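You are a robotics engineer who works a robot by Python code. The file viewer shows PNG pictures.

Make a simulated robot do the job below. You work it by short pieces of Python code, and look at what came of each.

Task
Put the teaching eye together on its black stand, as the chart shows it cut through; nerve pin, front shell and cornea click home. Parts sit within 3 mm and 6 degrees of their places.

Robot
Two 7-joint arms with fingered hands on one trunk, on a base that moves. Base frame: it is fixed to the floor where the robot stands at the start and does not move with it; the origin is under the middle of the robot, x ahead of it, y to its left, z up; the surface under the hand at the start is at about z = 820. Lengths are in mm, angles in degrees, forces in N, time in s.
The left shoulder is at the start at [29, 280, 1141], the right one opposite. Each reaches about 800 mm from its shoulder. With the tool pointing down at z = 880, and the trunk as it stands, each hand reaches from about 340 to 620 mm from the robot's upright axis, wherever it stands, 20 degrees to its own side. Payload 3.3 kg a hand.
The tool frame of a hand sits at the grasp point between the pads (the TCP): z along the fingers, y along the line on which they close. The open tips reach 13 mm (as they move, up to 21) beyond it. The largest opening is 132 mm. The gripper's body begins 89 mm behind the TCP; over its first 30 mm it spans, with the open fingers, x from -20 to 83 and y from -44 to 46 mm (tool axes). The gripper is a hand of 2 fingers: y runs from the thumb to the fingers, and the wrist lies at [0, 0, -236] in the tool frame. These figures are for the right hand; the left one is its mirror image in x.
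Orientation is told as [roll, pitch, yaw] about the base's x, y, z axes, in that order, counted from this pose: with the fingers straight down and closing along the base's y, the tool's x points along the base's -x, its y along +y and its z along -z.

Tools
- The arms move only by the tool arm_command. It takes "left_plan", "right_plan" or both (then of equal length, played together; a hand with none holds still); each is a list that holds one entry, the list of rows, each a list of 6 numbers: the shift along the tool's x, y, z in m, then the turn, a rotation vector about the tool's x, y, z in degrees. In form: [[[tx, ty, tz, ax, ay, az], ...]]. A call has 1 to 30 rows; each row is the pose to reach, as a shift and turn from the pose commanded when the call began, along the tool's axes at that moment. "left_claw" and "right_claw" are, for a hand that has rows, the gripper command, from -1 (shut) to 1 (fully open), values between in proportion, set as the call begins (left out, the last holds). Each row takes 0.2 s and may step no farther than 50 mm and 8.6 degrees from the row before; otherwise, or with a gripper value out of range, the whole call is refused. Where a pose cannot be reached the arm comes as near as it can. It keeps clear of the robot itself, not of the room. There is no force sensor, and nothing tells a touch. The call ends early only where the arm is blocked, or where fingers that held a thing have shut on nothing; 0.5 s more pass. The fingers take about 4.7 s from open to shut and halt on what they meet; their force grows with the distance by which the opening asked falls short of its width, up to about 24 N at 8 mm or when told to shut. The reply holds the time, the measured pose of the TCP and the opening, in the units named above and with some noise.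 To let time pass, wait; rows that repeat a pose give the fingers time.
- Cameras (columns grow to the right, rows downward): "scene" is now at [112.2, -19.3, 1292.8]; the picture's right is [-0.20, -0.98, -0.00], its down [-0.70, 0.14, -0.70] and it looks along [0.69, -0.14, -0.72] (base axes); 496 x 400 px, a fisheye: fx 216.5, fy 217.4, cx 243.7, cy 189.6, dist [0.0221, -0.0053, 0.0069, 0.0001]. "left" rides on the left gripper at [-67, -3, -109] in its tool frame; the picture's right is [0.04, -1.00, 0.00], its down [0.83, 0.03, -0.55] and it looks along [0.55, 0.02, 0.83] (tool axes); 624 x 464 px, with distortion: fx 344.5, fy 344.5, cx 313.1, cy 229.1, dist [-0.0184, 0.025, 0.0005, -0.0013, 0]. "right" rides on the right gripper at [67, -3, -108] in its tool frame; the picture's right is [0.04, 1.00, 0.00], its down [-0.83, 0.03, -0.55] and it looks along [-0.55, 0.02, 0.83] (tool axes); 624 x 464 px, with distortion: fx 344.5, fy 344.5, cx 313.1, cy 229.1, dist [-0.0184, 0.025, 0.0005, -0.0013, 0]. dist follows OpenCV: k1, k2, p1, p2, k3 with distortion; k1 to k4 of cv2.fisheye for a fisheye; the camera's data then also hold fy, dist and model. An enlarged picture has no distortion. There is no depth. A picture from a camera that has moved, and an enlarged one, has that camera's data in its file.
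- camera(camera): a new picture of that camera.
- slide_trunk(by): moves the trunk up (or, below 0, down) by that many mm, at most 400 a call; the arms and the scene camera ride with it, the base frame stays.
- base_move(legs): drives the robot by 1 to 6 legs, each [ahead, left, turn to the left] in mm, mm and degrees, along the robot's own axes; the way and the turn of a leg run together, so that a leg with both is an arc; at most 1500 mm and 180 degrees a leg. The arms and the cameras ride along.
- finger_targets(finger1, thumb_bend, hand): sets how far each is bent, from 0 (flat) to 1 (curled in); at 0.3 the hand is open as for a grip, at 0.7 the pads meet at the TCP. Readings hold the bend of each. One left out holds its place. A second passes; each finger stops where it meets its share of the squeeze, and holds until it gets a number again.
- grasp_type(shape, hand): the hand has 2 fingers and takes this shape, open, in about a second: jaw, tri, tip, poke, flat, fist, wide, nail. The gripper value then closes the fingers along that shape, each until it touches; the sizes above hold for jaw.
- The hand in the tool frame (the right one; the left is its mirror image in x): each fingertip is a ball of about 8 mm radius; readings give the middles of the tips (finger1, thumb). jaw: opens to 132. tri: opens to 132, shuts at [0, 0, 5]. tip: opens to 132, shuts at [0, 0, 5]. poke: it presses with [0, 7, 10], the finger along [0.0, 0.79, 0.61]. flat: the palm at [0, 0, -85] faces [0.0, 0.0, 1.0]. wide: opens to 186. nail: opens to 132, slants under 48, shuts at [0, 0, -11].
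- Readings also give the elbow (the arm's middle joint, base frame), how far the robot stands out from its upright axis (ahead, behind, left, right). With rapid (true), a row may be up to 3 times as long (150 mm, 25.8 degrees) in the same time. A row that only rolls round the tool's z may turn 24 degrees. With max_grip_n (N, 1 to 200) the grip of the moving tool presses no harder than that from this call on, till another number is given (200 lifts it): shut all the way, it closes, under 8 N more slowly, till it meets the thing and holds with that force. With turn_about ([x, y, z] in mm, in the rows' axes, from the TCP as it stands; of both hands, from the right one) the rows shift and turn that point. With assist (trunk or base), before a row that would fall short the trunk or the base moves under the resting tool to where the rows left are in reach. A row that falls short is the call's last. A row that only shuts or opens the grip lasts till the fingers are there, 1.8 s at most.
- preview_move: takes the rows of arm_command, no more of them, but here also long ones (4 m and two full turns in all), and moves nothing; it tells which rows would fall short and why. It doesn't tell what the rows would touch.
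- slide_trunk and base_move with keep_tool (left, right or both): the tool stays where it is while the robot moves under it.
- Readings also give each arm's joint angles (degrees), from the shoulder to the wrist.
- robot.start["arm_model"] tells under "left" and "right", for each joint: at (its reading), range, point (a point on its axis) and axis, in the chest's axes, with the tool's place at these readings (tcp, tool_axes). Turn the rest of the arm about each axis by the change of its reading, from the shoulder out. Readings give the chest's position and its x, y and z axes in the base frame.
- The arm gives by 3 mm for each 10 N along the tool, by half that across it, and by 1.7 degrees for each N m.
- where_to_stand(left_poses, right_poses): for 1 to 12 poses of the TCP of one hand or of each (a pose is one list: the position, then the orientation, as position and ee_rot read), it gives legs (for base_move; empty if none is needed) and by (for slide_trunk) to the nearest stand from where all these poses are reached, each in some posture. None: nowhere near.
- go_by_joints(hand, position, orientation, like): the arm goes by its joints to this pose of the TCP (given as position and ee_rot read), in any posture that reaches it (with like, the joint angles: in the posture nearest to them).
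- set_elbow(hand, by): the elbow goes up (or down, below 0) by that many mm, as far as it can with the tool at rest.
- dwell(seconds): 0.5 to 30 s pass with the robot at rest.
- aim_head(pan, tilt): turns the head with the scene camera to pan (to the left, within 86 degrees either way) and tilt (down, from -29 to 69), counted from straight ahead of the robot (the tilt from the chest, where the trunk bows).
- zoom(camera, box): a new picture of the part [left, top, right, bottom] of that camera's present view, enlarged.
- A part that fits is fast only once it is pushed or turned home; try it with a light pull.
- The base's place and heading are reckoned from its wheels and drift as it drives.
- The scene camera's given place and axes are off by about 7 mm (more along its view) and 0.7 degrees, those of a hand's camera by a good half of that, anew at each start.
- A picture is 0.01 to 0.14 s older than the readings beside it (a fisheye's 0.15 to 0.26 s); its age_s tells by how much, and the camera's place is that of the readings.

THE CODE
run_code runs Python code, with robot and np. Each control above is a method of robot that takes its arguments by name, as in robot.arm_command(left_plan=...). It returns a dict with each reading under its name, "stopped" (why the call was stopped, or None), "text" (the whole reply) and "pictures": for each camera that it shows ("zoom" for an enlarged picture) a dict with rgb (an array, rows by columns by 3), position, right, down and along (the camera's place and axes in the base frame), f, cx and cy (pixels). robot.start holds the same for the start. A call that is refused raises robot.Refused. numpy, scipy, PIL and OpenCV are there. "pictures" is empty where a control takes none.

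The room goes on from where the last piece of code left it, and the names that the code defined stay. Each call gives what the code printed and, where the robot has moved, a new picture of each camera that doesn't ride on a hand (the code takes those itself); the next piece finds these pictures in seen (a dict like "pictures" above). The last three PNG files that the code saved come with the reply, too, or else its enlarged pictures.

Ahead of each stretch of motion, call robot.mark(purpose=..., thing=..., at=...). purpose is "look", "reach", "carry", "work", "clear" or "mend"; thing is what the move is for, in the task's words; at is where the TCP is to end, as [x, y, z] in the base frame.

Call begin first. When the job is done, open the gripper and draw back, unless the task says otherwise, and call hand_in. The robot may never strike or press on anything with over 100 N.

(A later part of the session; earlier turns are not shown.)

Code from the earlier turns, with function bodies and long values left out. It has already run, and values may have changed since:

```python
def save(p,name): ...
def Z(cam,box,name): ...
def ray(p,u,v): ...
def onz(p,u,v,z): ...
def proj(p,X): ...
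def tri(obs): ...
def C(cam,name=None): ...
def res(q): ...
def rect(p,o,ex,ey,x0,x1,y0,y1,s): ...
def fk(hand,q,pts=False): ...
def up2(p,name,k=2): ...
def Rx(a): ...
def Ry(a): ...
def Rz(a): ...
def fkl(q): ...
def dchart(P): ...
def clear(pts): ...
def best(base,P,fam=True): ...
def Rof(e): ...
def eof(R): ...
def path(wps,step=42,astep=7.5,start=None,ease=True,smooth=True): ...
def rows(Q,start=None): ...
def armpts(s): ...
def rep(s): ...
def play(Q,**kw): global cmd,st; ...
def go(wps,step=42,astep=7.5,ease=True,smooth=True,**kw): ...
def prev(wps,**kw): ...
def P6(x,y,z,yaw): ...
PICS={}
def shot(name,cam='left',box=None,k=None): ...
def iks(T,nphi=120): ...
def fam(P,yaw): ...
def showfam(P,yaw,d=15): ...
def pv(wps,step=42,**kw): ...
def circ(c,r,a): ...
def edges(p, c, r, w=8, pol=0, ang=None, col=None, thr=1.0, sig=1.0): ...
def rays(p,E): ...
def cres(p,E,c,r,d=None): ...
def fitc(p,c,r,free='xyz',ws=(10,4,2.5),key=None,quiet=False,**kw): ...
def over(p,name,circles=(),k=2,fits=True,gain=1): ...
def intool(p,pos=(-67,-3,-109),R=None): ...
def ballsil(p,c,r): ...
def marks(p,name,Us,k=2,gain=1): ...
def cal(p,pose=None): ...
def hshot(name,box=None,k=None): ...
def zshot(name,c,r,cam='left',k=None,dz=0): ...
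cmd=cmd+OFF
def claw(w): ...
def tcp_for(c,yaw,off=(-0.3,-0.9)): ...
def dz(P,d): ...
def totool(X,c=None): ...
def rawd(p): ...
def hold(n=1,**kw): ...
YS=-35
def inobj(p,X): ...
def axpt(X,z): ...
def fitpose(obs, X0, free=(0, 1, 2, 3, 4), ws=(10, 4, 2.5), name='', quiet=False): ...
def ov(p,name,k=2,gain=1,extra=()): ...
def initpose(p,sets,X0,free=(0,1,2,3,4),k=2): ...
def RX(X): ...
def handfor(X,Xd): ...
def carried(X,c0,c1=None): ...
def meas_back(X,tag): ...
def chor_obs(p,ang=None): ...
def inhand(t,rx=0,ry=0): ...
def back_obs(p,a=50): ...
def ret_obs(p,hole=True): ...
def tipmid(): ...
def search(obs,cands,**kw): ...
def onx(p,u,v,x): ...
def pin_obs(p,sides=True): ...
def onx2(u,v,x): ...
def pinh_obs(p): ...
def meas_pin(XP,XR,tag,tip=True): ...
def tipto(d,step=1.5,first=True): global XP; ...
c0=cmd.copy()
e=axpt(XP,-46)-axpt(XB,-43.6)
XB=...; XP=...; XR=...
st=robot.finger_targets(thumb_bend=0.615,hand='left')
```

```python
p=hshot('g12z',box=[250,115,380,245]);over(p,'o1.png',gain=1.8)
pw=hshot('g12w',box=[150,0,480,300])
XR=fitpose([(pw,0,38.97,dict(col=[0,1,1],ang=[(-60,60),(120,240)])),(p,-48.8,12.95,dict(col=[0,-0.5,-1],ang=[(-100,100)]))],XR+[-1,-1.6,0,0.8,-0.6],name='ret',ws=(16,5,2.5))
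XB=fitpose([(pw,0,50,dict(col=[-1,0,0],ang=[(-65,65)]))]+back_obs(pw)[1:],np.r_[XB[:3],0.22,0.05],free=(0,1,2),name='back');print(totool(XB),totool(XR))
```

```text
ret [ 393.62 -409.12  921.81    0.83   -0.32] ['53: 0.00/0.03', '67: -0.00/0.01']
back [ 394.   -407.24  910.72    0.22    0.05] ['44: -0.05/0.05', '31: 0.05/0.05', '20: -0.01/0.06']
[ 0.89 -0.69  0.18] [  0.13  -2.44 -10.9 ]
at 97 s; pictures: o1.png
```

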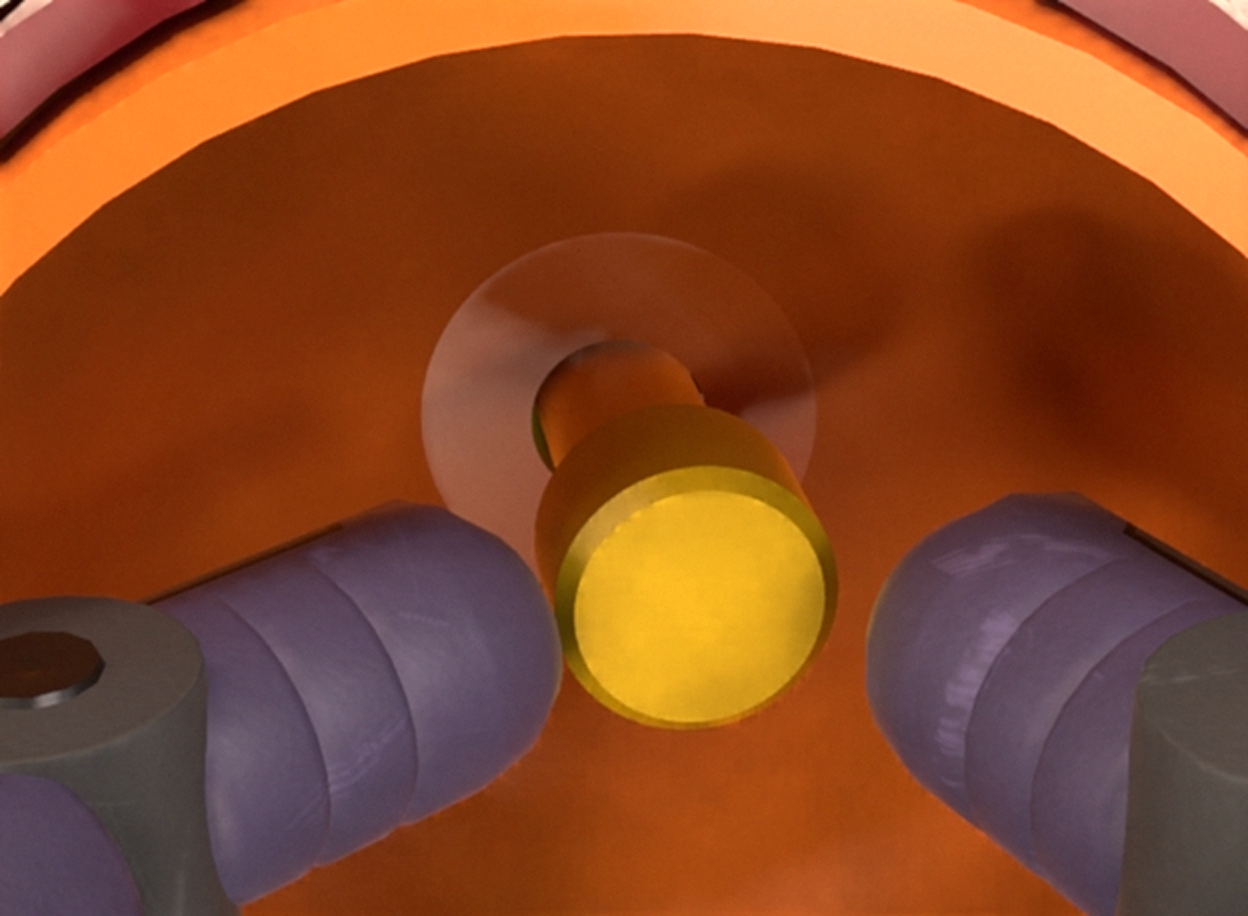

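```python
X0=inhand([-3,-6,3],8,0)
X0=initpose(p,[(0,7,[(575,612),(700,491),(824,592),(700,722),(610,525),(790,685)])],X0,free=(0,1,2))
def pinf_obs(p): return [(p,0,7.0,dict(pol=-1,wmax=4)),(p,-1,8.0,dict(col=[0.5,-1,0],wmax=4,ang=[(-60,60),(110,250)])),(p,-11,8.0,dict(ang=[(-50,50)],col=[1,-1,1]))]
XP=fitpose(pinf_obs(p)[:2],X0,name='pin',ws=(4,2.5,2));print(totool(XP))
XP=initpose(p,[(0,7,[(575,612),(700,491),(824,592),(700,722),(610,525),(790,685)]),(-11,8,[(670,404),(600,424),(545,487),(740,418),(785,460)])],XP,free=(3,4))
XP=fitpose(pinf_obs(p),XP,name='pin',ws=(4,2.5,2));print(totool(XP),totool(axpt(XP,-46)),'tip-back',axpt(XP,-46)-axpt(XB,-43.6),totool(axpt(XB,-43.6)),totool(axpt(XR,-48.8)))
ov(p,'o1.png',gain=1.5)
```

```text
pin [ 392.94 -413.24  902.21    8.59   -1.91] ['89: -0.01/0.01', '74: 0.01/0.01']
[-1.68 -6.21  8.7 ]
pin [ 392.76 -413.13  901.81    8.8    -1.24] ['89: -0.00/0.01', '74: 0.01/0.02', '28: -0.01/0.02']
[-1.47 -6.22  9.1 ] [ 1.75  0.11 54.54] tip-back [ -0.2    0.98 -10.76] [ 1.02 -0.58 43.78] [ 0.31 -1.71 37.89]
at 97 s; pictures: o1.png
```

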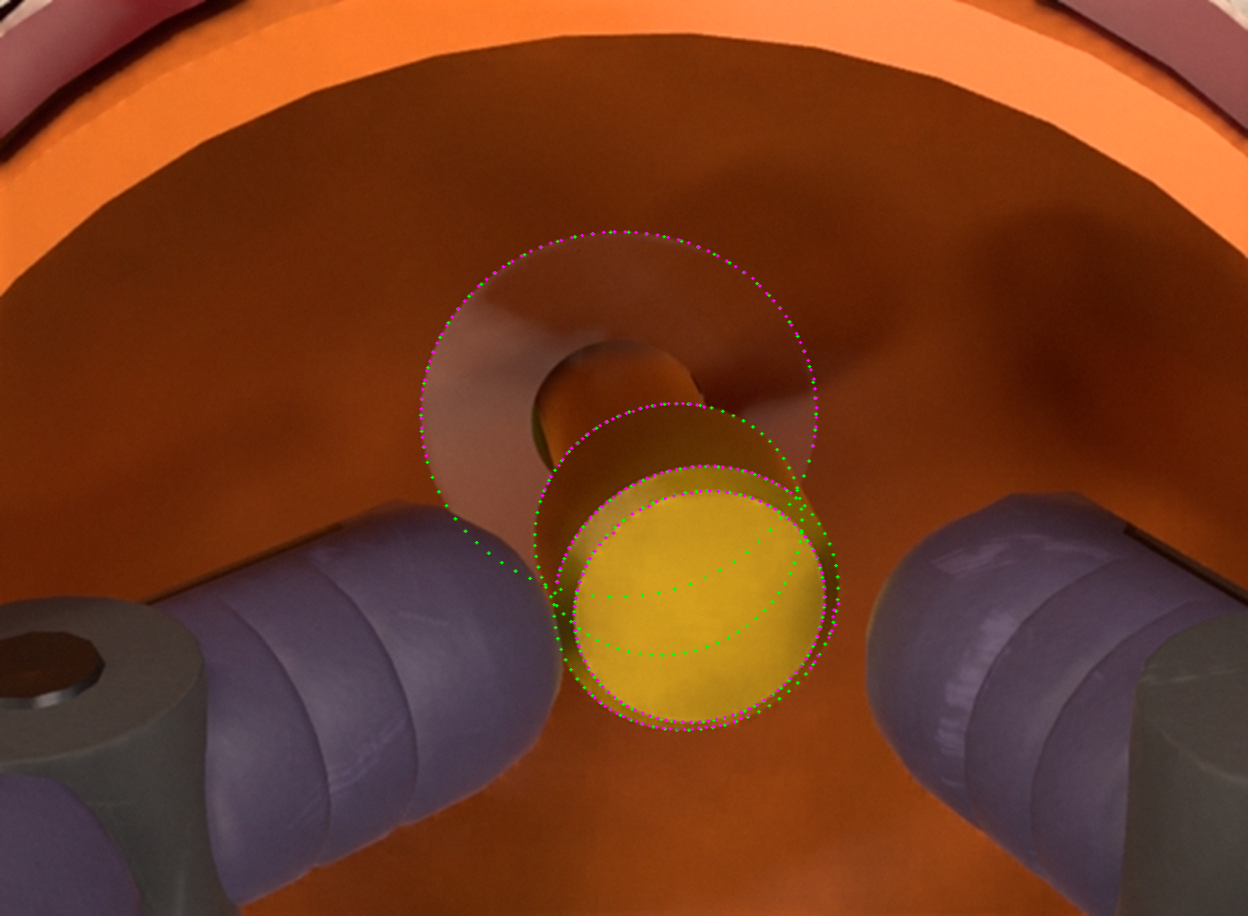

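```python
XPl=XP.copy();XBl=XB.copy();XRl=XR.copy()
robot.mark(purpose='work',thing='optic nerve pin',at=[425.,-363.,897.])
go([dz(cmd,33)],step=7)
G=tcp_for([XP[0],XP[1],cmd[2]],YS,off=(0,-54))
Q=path([G],step=7);print(len(Q))
play(Q,left_claw=claw(90),max_grip_n=200)
hshot('h1',k=2)
p=zshot('h1z',XPl[:3],30,dz=20);over(p,'o1.png',gain=1.5)
```

```text
t 98.5 stop None pos [396.0, -408.6, 945.4] [-0.1, 0.1, -35.0] d [ 0.87 -1.41  1.49 -0.1   0.1   0.  ] 
  gap 19.3 [0.68, 0.61] [[-0.5, 10.9, 4.4], [0.4, -23.1, 5.4]] q [92.0, 8.7, -115.3, 97.4, -64.8, -1.5, -69.3] elb [529.2, -281.2, 1337.4] chest [109.7, -182.8, 1340.7] clr 182
   ["left joints allow a turn about the tool's z of: [110.0, -250.0]"]
8
t 100.4 stop None pos [424.2, -370.3, 943.6] [-0.2, 0.1, -35.0] d [ 0.46 -1.41 -0.31 -0.2   0.1   0.  ] 
  gap 87.1 [0.43, 0.44] [[-0.2, 51.7, 4.6], [-0.4, -52.4, 4.6]] q [92.5, 17.4, -116.6, 107.0, -64.3, -5.5, -69.4] elb [564.6, -251.7, 1338.7] chest [110.0, -182.4, 1340.7] clr 144
   ["left joints allow a turn about the tool's z of: [110.0, -240.0]"]
at 100 s; pictures: scene, h1.png, o1.png
```

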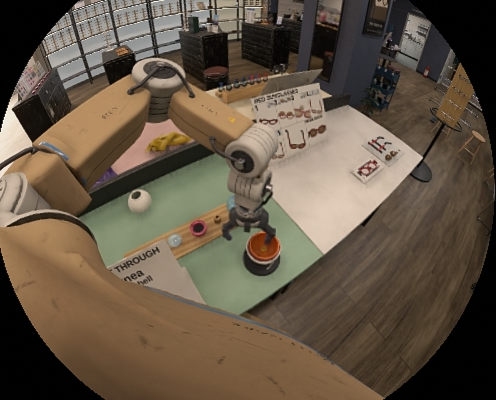

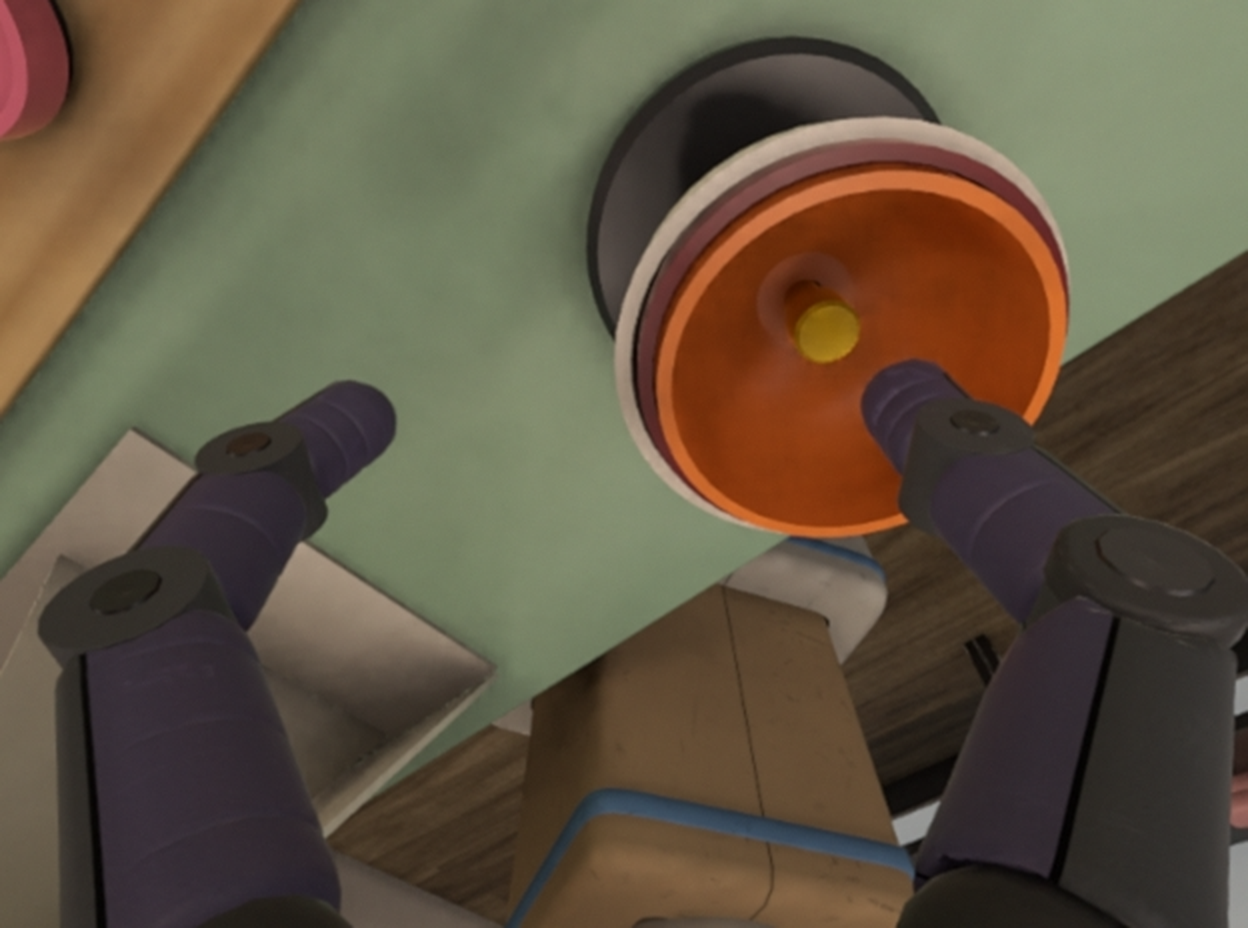

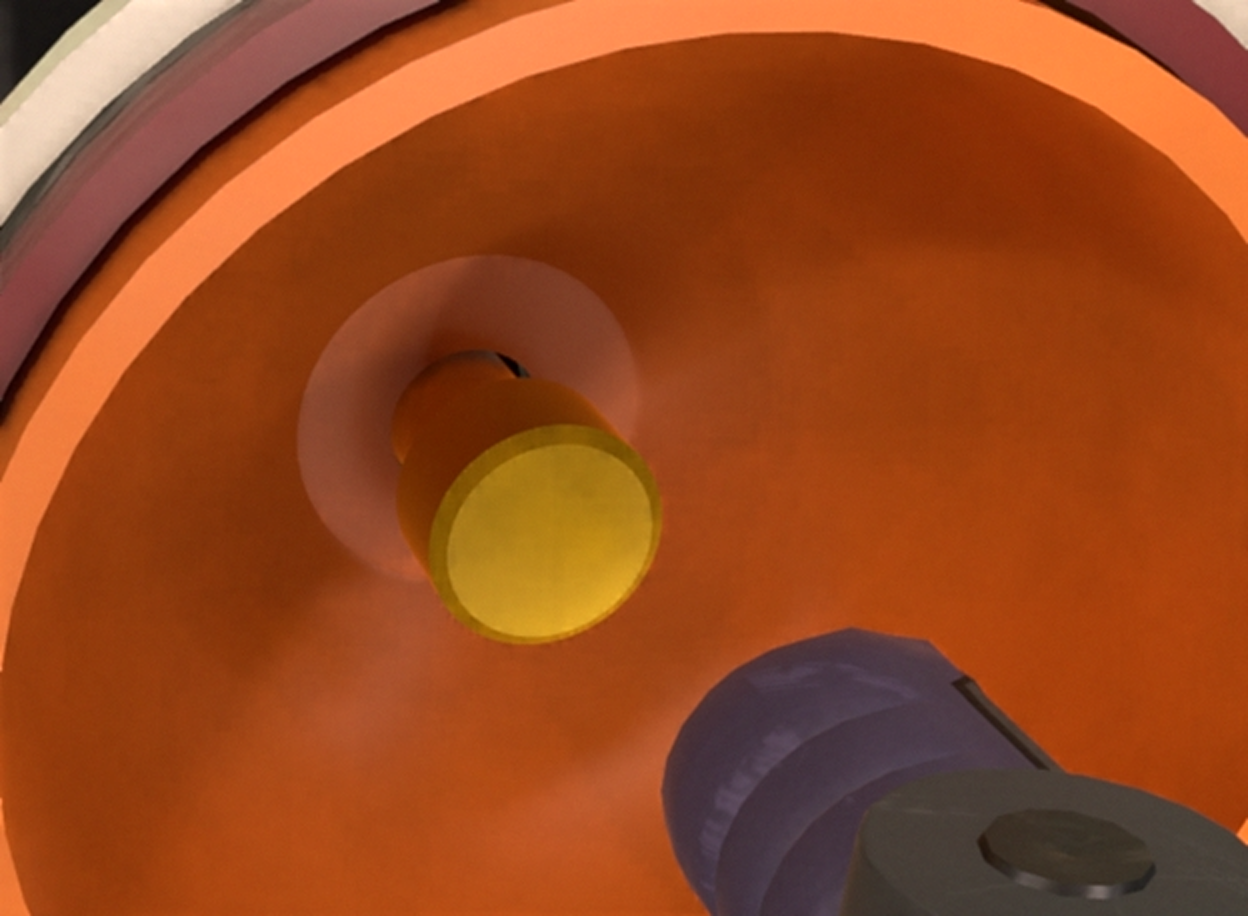

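```python
pw=hshot('h1w',box=[290,10,545,275])
XB=fitpose([(pw,0,50,dict(col=[-1,0,0],ang=[(30,85),(-75,-30)]))]+back_obs(pw)[1:],np.r_[XBl[:3],0.3,-0.1],name='back')
XR=fitpose([(pw,0,38.97,dict(col=[0,1,1],ang=[(-150,130)])),(p,-48.8,12.95,dict(col=[0,-0.5,-1],ang=[(-100,100)]))],XB+XRl-XBl,name='ret',ws=(10,5,2.5));print(XR-XB)
S_=[(0,7,[(447,560),(565,445),(652,520),(535,638),(480,480),(630,590)]),(-11,8,[(397,495),(520,376),(580,398),(410,540)])]
XP=initpose(p,S_,XPl)
XP=fitpose(pinf_obs(p),XP,name='pin',ws=(4,2.5,2));print(totool(XP),'top-back',XP[:3]-axpt(XB,XP[2]-XB[2]),XP[2]-XB[2]+92.4,'tip-back',axpt(XP,-46)-axpt(XB,-43.6),'head over floor',axpt(XP,-11)-axpt(XR,-48.8))
ov(p,'o1.png',gain=1.5);ov(pw,'o2.png')
```

```text
back [ 393.66 -406.9   911.03    0.32   -0.11] ['34: -0.01/0.02', '34: 0.02/0.04', '20: -0.01/0.04']
ret [ 393.6  -408.32  922.68    0.4    -0.04] ['91: 0.01/0.02', '67: -0.01/0.01']
[-0.06 -1.42 11.65  0.08  0.08]
pin [ 393.59 -408.62  897.52    2.33    0.09] ['85: 0.00/0.01', '87: 0.01/0.02', '14: -0.03/0.03']
[  1.91 -49.83  46.39] top-back [-0.1 -1.8 -0. ] 78.88837489128358 tip-back [ -0.23  -0.1  -15.87] head over floor [-0.07 -0.19 12.64]
at 100 s; pictures: o1.png, o2.png
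```

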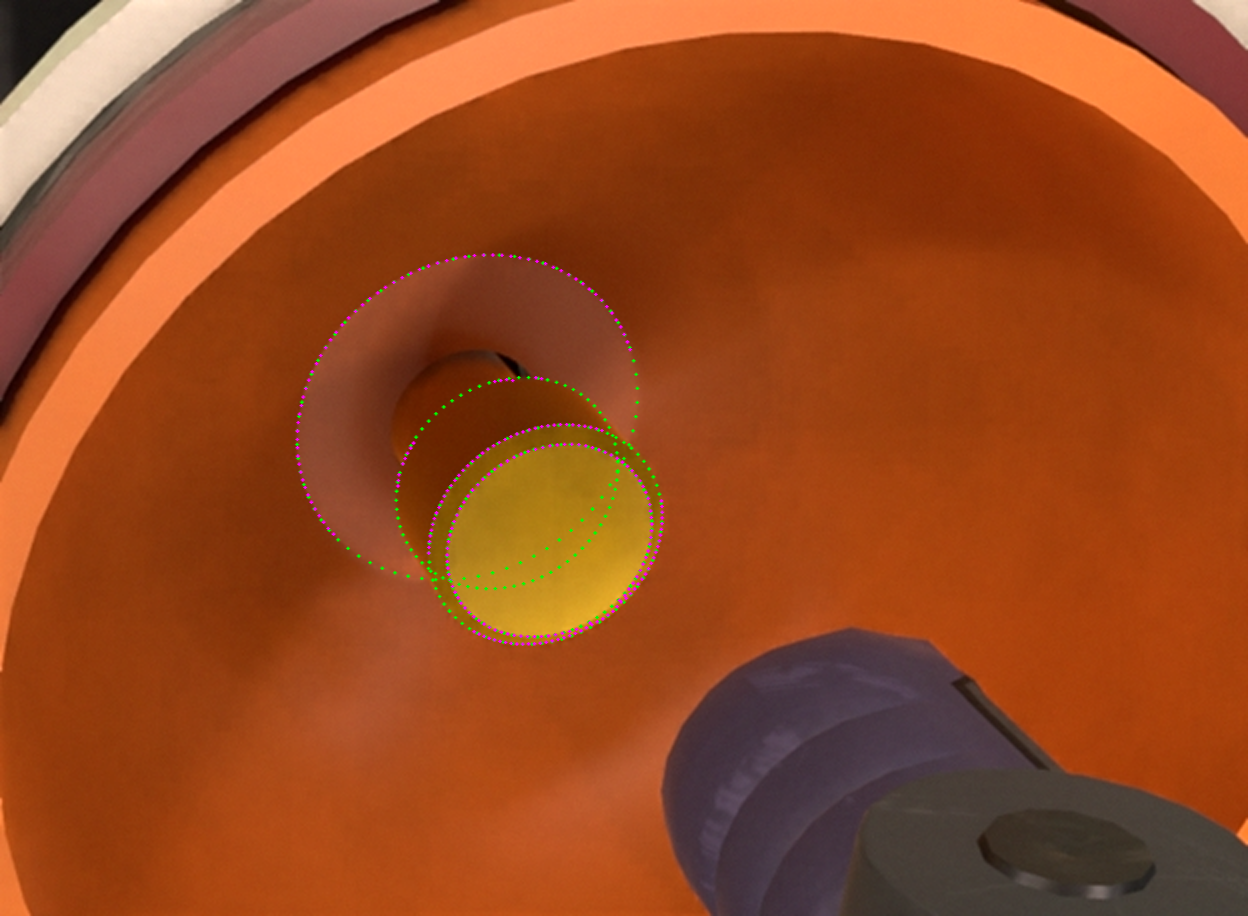

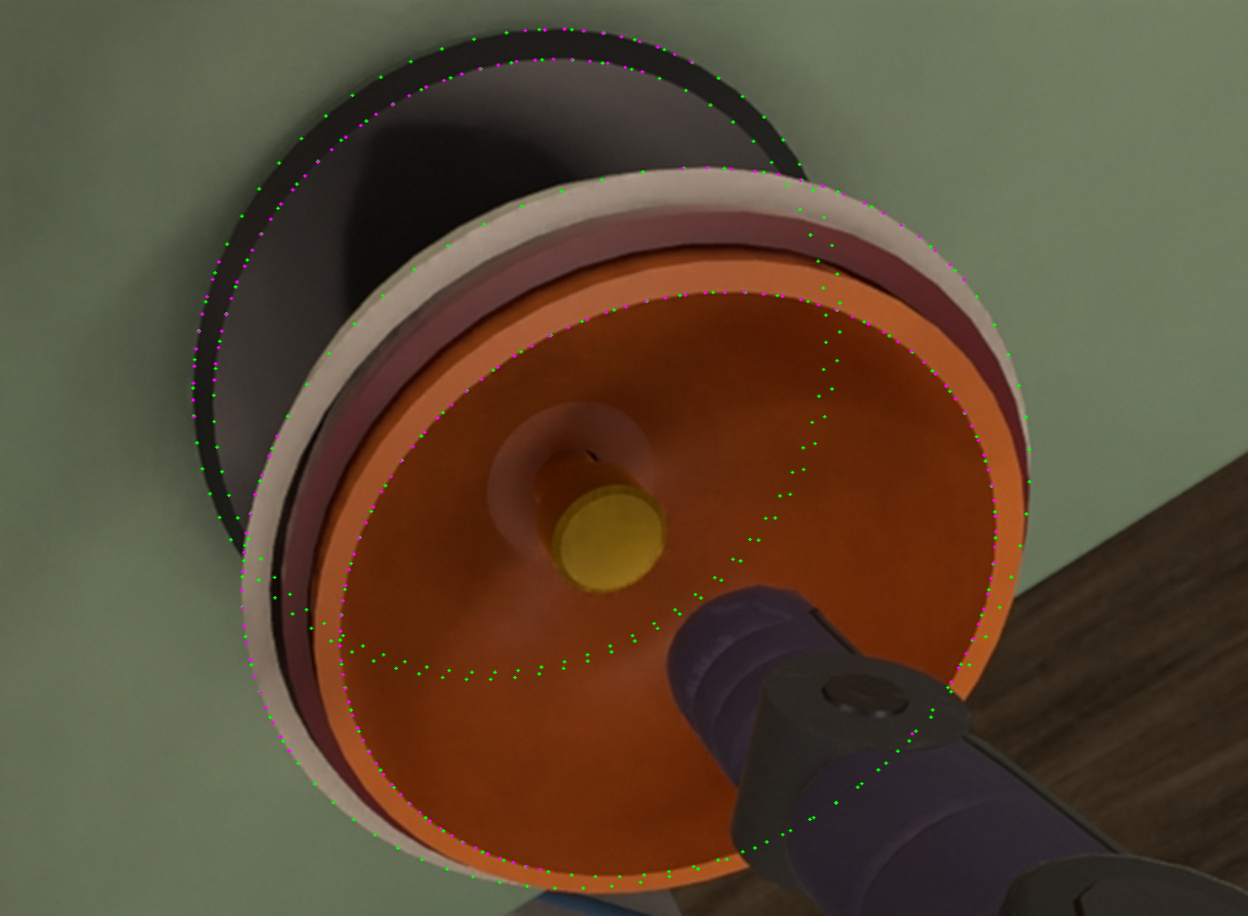

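```python
ZH=axpt(XR,-48.8)[2]+11
G1=tcp_for([XP[0],XP[1]+0.3,XP[2]+13+3],YS,off=(-0.3,-53));G2=tcp_for([XB[0],XB[1],ZH+13-2],YS,off=(-0.3,-53))
Q=np.r_[path([dz(G1,12),G1],step=8),path([G2],step=2,start=G1,ease=False)]
play(Q)
def meas_press(tag):
    global XB,XR
    pw=hshot(tag+'w',box=[290,20,590,340])
    XB=fitpose([(pw,0,50,dict(col=[-1,0,0],ang=[(30,85),(-75,-30)]))]+back_obs(pw)[1:],XB,free=(0,1,2),name='back',ws=(14,5,2.5))
    p=zshot(tag+'z',[XB[0],XB[1],XB[2]-20],24,dz=18)
    XR=fitpose([(pw,0,38.97,dict(col=[0,1,1],ang=[(-110,110)])),(p,-48.8,12.95,dict(col=[0,-0.5,-1],ang=[(-100,100)]))],XB+[0,-1,11.6,0,0],name='ret',ws=(10,5,2.5));print(XR-XB,'home top in tool',totool(axpt(XR,-37.8)))
    c=axpt(XB,XR[2]-48.8-XB[2])
    ov(p,'o1.png',gain=1.6,extra=[proj(p,circ(c,8,np.arange(0,360,8.))),proj(p,circ(c+[0,0,10],8,np.arange(0,360,8.)))]);ov(pw,'o2.png');return p
p=meas_press('h2')
```

```text
t 103.6 stop None pos [424.4, -366.0, 901.1] [-1.4, 0.0, -34.9] d [ 0.59 -2.69  5.22 -1.4   0.    0.1 ] 
  gap 89.5 [0.43, 0.43] [[-0.2, 51.7, 4.6], [0.7, -54.2, 3.7]] q [86.3, 17.7, -119.4, 102.9, -59.5, -10.8, -74.0] elb [562.9, -253.3, 1309.0] chest [109.7, -182.5, 1339.5] clr 137
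   ["left joints allow a turn about the tool's z of: [110.0, -250.0]"]
back [ 394.18 -406.72  905.19    0.32   -0.11] ['21: 0.00/0.05', '11: 0.03/0.31']
ret [ 393.7  -408.37  916.77    1.6    -0.8 ] ['74: 0.00/0.03', '67: -0.01/0.02']
[-0.48 -1.64 11.58  1.28 -0.69] home top in tool [ -1.01 -53.01  16.89]
at 104 s; pictures: scene, o1.png, o2.png
```

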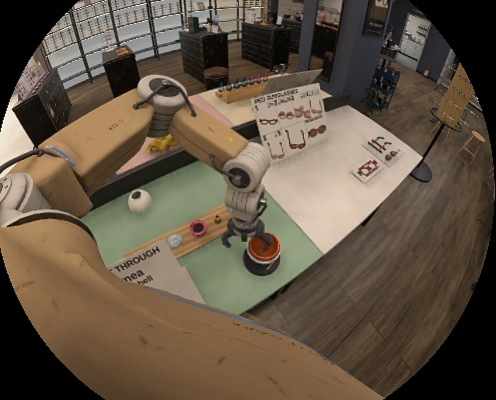

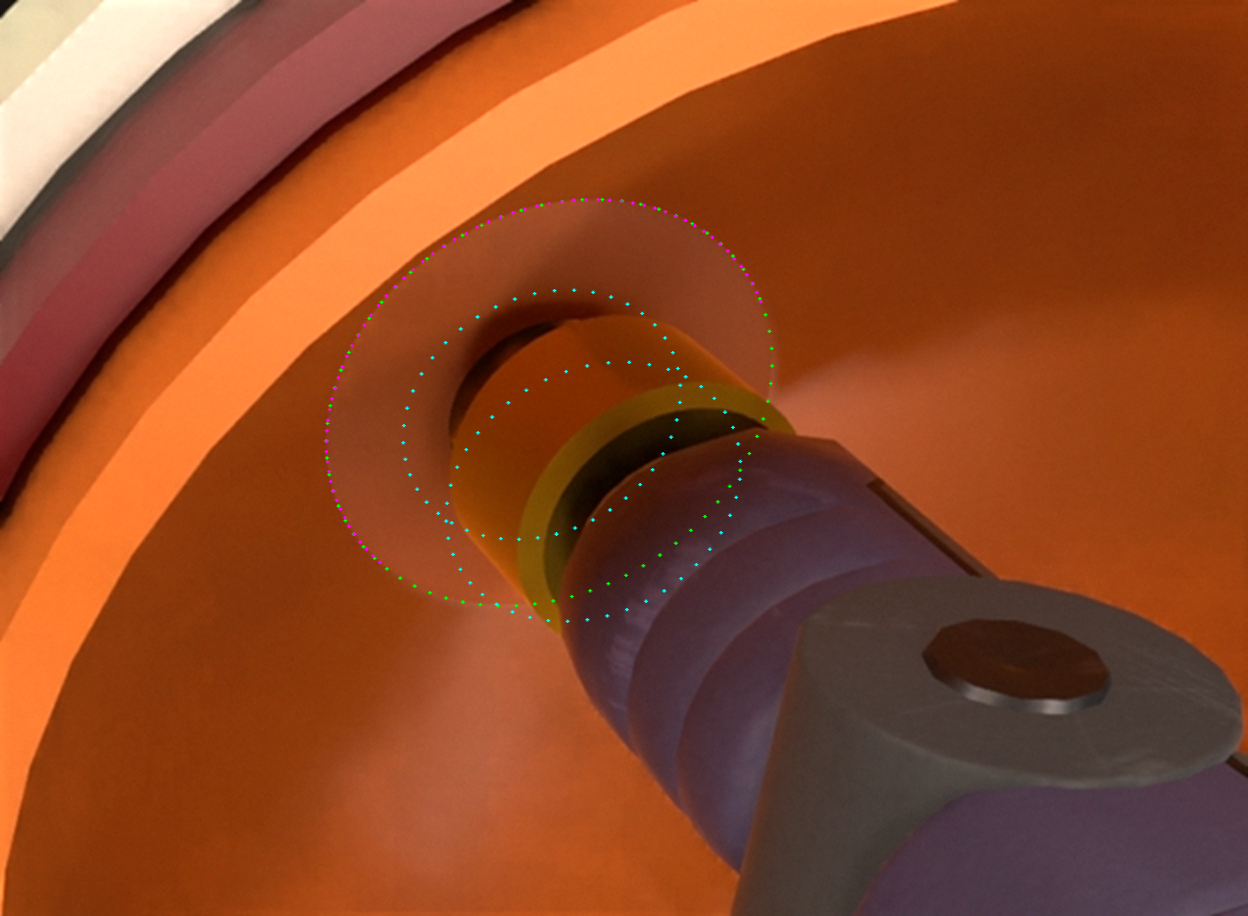

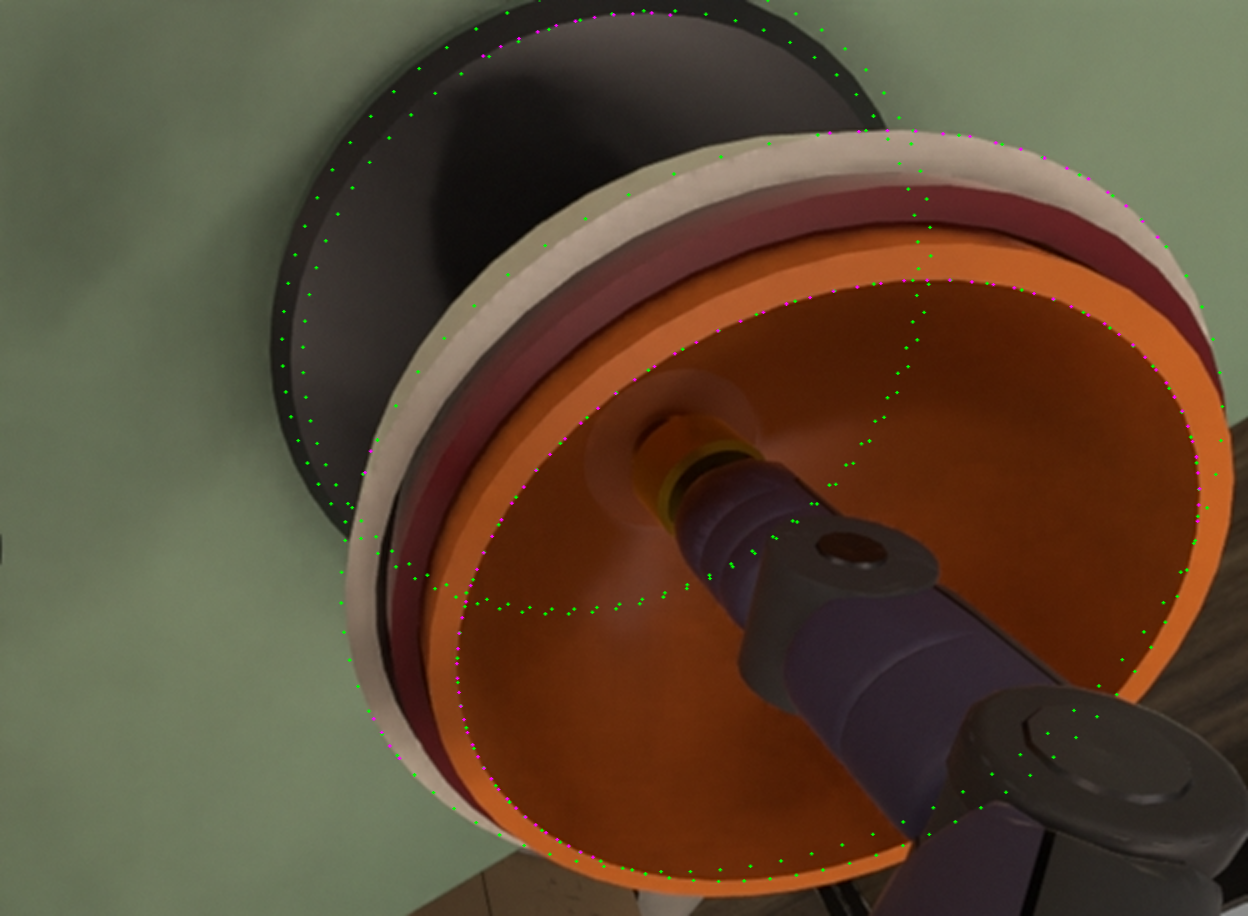

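```python
def pinp_obs(p): return [(p,0,7.0,dict(pol=1,wmax=4,ang=[(-70,70)])),(p,-1,8.0,dict(col=[0.5,-1,0],wmax=4,ang=[(-80,80)])),(p,-11,8.0,dict(ang=[(-70,70)],pol=-1,thr=0.3))]
pw=PICS['h2w']
XB=fitpose([(pw,0,50,dict(col=[-1,0,0],ang=[(45,85),(-75,-45)]))]+back_obs(pw)[1:],np.r_[XB[:3],XR[3:]],name='back',ws=(14,5,2.5))
S_=[(0,7,[(545,555),(570,490),(640,425),(710,408),(760,424)]),(-1,8,[(518,550),(560,455),(700,382),(780,415)]),(-11,8,[(450,470),(490,380),(620,314),(680,330)])]
XP=initpose(p,S_,np.r_[axpt(XR,-33),XR[3:]],free=(0,1,2))
XP=fitpose(pinp_obs(p),XP,name='pin',ws=(4,2.5,2));print(totool(XP),'top-axis',XP[:3]-axpt(XB,XP[2]-XB[2]),'tilt',XP[3:]-XB[3:],'head over floor',axpt(XP,-11)-axpt(XR,-48.8))
ov(p,'o1.png',gain=1.6)
```

```text
back [ 393.81 -407.12  904.98    2.05   -1.13] ['20: -0.00/0.04', '34: 0.01/0.04', '10: -0.07/0.07']
pin [ 394.   -408.85  884.56    6.19   -1.39] ['47: -0.02/0.02', '51: 0.03/0.03', '43: -0.00/0.01']
[ -1.7  -54.41  11.33] top-axis [-0.21 -2.46 -0.02] tilt [ 4.15 -0.27] head over floor [-0.12 -0.66  5.63]
at 104 s; pictures: o1.png
```

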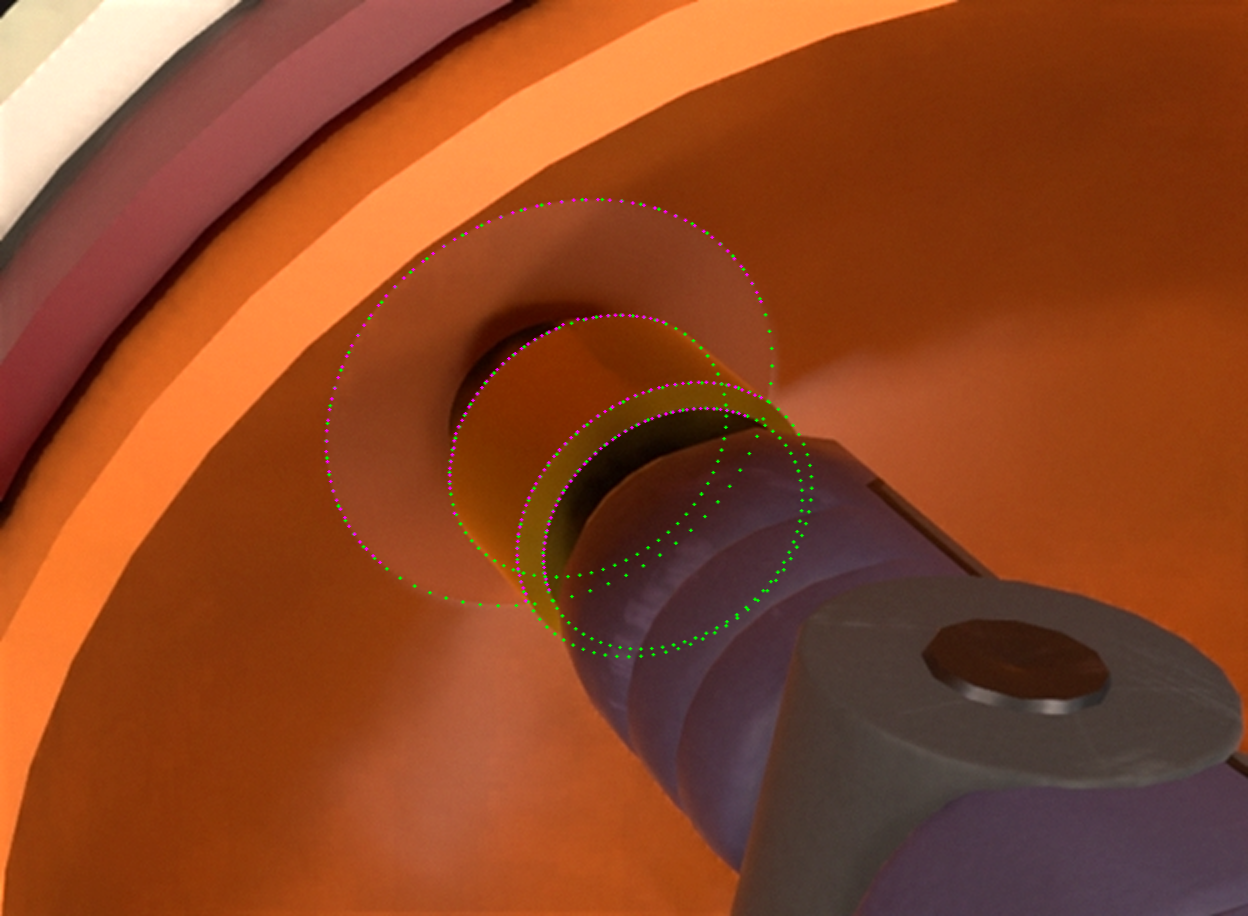

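```python
def meas_press(tag):
    global XB,XR,XP
    pw=hshot(tag+'w',box=[290,20,590,340])
    XB=fitpose([(pw,0,50,dict(col=[-1,0,0],ang=[(45,85),(-75,-45)]))]+back_obs(pw)[1:],XB,name='back',ws=(16,8,4,2.5))
    p=zshot(tag+'z',[XB[0],XB[1],XB[2]-20],24,dz=18)
    XR=fitpose([(pw,0,38.97,dict(col=[0,1,1],ang=[(-110,110)])),(p,-48.8,12.95,dict(col=[0,-0.5,-1],ang=[(-100,100)]))],XB+[0,-1,11.6,0,0],name='ret',ws=(10,5,2.5));print(XR-XB)
    XP=search(pinp_obs(p),[np.r_[axpt(XB,-26.2+h)+[0,y,0],XB[3:]] for h in np.arange(0,7,1.) for y in(-2,-1,0,1)],name='pin',ws=(5,3,2))
    print(totool(XP),'top-axis',XP[:3]-axpt(XB,XP[2]-XB[2]),'tilt',XP[3:]-XB[3:],'head over floor',axpt(XP,-11)-axpt(XR,-48.8))
    ov(p,'o1.png',gain=1.6);return p
c0=cmd.copy()
play([c0+[0.2,1.5,0,0,0,0],c0+[0.4,3,-0.3,0,0,0],c0+[0.4,3.2,-1.3,0,0,0],c0+[0.4,3.2,-2.5,0,0,0]])
p=meas_press('h3')
```

```text
t 104.9 stop None pos [423.9, -362.4, 897.7] [-1.3, 0.0, -34.7] d [-0.31 -2.29  4.32 -1.3   0.    0.3 ] 
  gap 89.8 [0.43, 0.43] [[-0.2, 51.7, 4.6], [0.5, -53.9, 5.4]] q [85.8, 17.9, -119.6, 103.3, -59.3, -11.3, -73.9] elb [565.2, -247.7, 1308.0] chest [109.6, -183.5, 1339.8] clr 134
   ["left joints allow a turn about the tool's z of: [110.0, -250.0]"]
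back [ 393.67 -406.43  905.8     1.36   -0.95] ['20: -0.00/0.04', '27: 0.01/0.04', '10: -0.03/0.06']
ret [ 393.41 -406.9   917.46    1.36   -0.68] ['68: 0.00/0.02', '51: -0.01/0.02']
[-0.25 -0.47 11.65  0.    0.27]
pin [ 395.47 -405.36  882.2     0.4     2.66] ['47: -0.03/0.03', '53: 0.03/0.04', '10: -0.00/0.01']
[ -2.41 -53.56  11.18] top-axis [ 1.42  0.51 -0.01] tilt [-0.96  3.6 ] head over floor [0.97 0.45 2.54]
at 105 s; pictures: scene, o1.png
```

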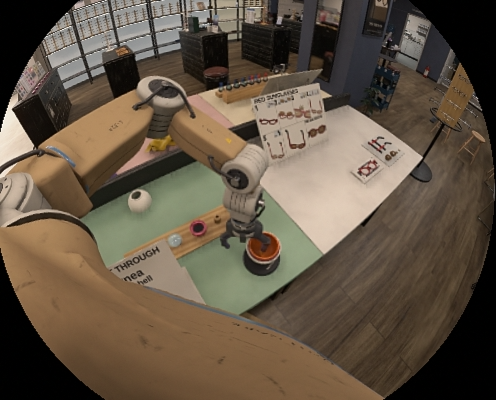

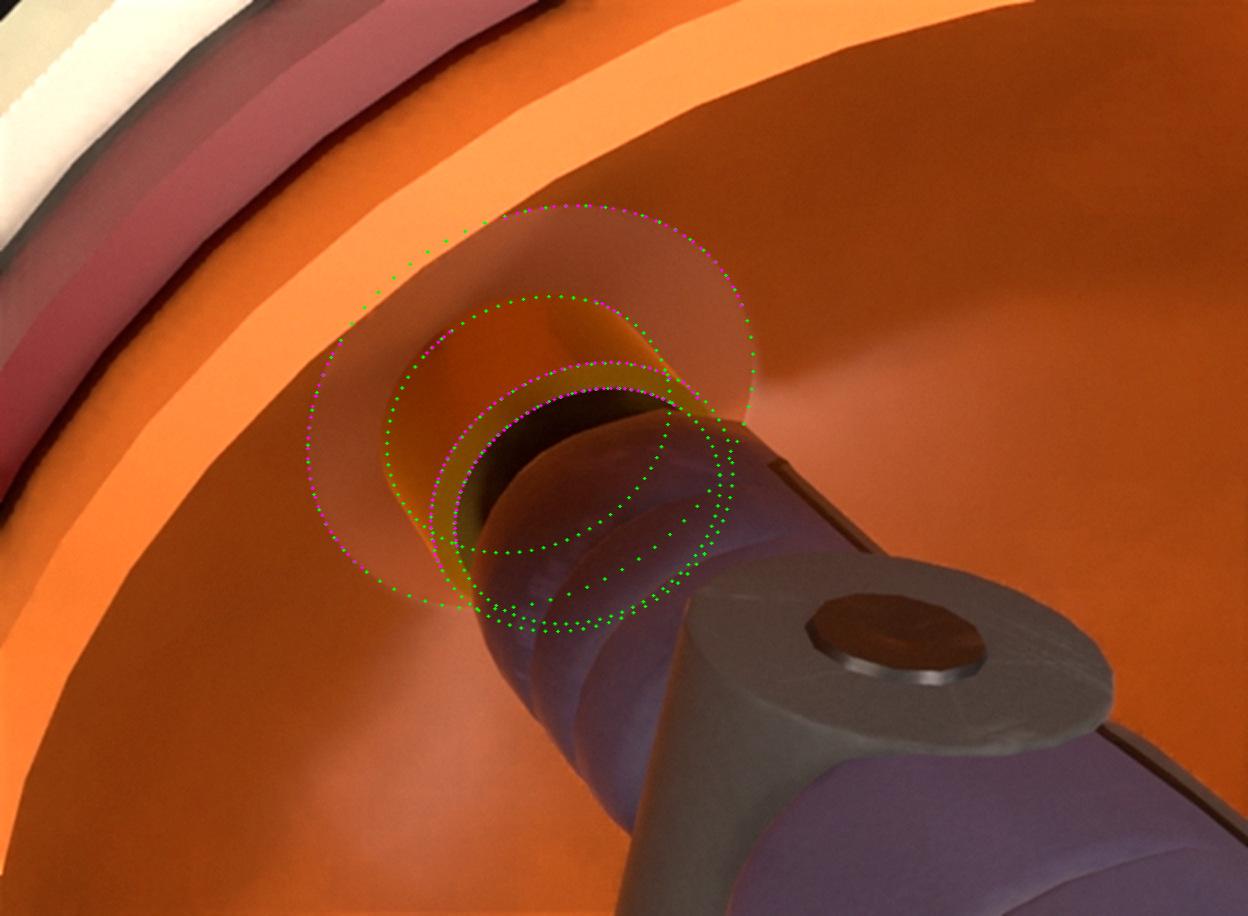

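```python
c0=cmd.copy()
play([c0+[-0.5,-0.1,-1.2,0,0,0],c0+[-0.8,-0.1,-2.5,0,0,0],c0+[-0.8,0,-3.8,0,0,0],c0+[-0.7,0.1,-5,0,0,0]])
p=meas_press('h4')
```

```text
t 105.9 stop None pos [424.3, -363.4, 896.0] [-2.0, -0.1, -34.8] d [ 0.79 -3.39  7.62 -2.   -0.1   0.2 ] 
  gap 88.5 [0.43, 0.43] [[-0.2, 51.7, 4.6], [0.0, -53.1, 4.0]] q [85.5, 18.3, -119.7, 103.2, -58.5, -11.9, -74.5] elb [565.4, -246.1, 1303.6] chest [109.9, -182.2, 1341.0] clr 134
   ["left joints allow a turn about the tool's z of: [110.0, -250.0]"]
back [ 393.62 -405.46  901.6     2.01   -1.35] ['19: -0.00/0.03', '27: 0.00/0.03', '10: -0.03/0.07']
ret [ 393.41 -405.92  913.24    2.     -1.04] ['74: 0.01/0.02', '49: -0.02/0.02']
[-0.21 -0.46 11.65 -0.    0.31]
pin [ 395.88 -403.97  878.24    0.82    2.67] ['47: -0.03/0.03', '52: 0.03/0.03', '15: 0.00/0.05']
[ -2.58 -51.87  10.14] top-axis [ 1.71  0.67 -0.02] tilt [-1.19  4.02] head over floor [1.07 0.39 2.78]
at 106 s; pictures: scene, o1.png
```

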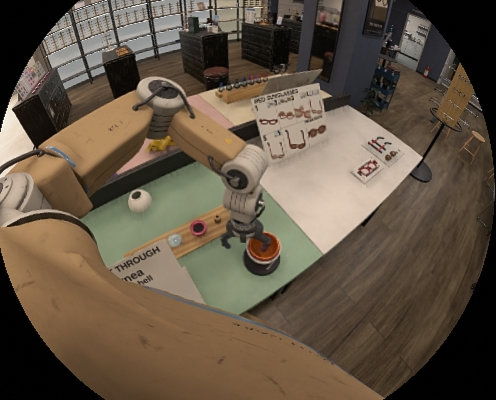

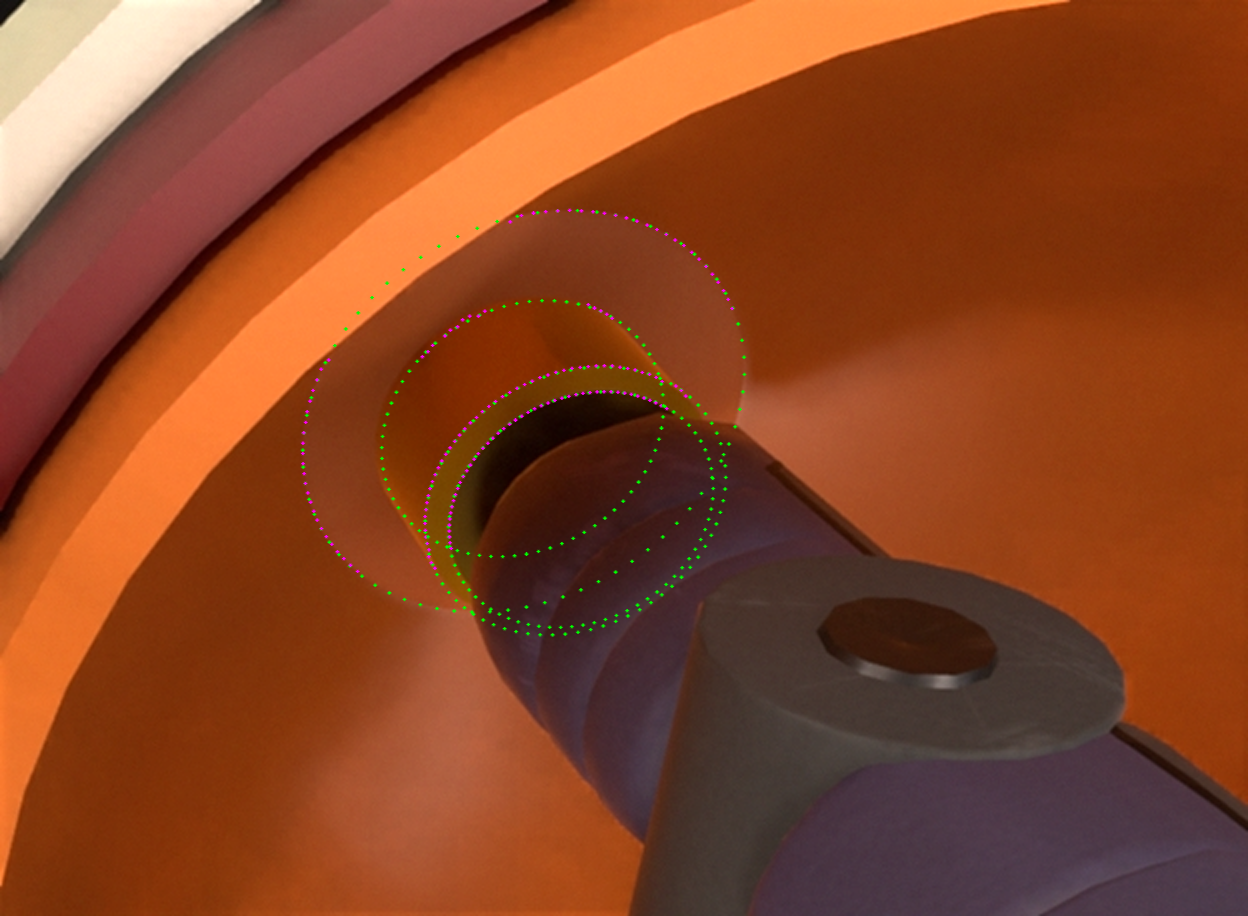

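```python
robot.mark(purpose='clear',thing='optic nerve pin',at=[424.,-362.,945.])
c0=cmd.copy()
go([c0+[0,-1,12,0,0,0],P6(c0[0],c0[1]-1.5,945,YS)],step=9)
pw=hshot('h5w',box=[290,10,560,290])
XB=fitpose([(pw,0,50,dict(col=[-1,0,0],ang=[(35,85),(-75,-35)]))]+back_obs(pw)[1:],np.r_[XBl[:3],0.3,-0.1],name='back',ws=(14,5,2.5))
p=zshot('h5z',[XB[0],XB[1],XB[2]-24],17,dz=14)
XR=fitpose([(pw,0,38.97,dict(col=[0,1,1],ang=[(-150,130)])),(p,-48.8,12.95,dict(col=[0,-0.5,-1],ang=[(-120,120)]))],XB+[0,-0.5,11.6,0,0],name='ret',ws=(14,5,2.5));print(XR-XB)
XP=search(pinf_obs(p)[:2],[np.r_[axpt(XB,-26.2+h)+[0,y,0],XB[3:]] for h in np.arange(0,5,.5) for y in(-0.5,0,0.5)],name='pin',ws=(5,3,2))
print('top-axis',XP[:3]-axpt(XB,XP[2]-XB[2]),'tilt',XP[3:]-XB[3:],'head over floor',axpt(XP,-11)-axpt(XR,-48.8),'top over table',XP[2]-XB[2]+92.4)
ov(p,'o1.png',gain=1.6)
zshot('h5s',[397,-405,900],25,'scene',k=2,dz=25);
```

```text
t 107.8 stop None pos [423.4, -361.1, 945.2] [-0.1, 0.0, -34.9] d [-0.11  0.41  0.2  -0.1   0.    0.1 ] 
  gap 89.2 [0.43, 0.43] [[-0.2, 51.7, 4.6], [0.2, -53.8, 5.2]] q [92.2, 18.6, -115.9, 109.4, -65.3, -6.5, -68.4] elb [568.1, -248.5, 1340.1] chest [110.7, -183.0, 1340.7] clr 135
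   ["left joints allow a turn about the tool's z of: [110.0, -240.0]"]
back [ 393.79 -407.84  909.92    0.4    -0.36] ['31: -0.00/0.03', '34: 0.01/0.04', '10: -0.02/0.05']
ret [ 393.74 -407.95  921.68    0.38    0.02] ['94: 0.01/0.03', '78: -0.00/0.01']
[-0.05 -0.11 11.77 -0.02  0.38]
pin [ 394.03 -407.03  883.89    0.24    0.03] ['90: -0.01/0.01', '87: 0.00/0.01']
top-axis [ 0.07  0.63 -0.  ] tilt [-0.16  0.39] head over floor [0.3  0.64 0.01] top over table 66.37321536996993
at 108 s; pictures: scene, o1.png, h5s.png
```

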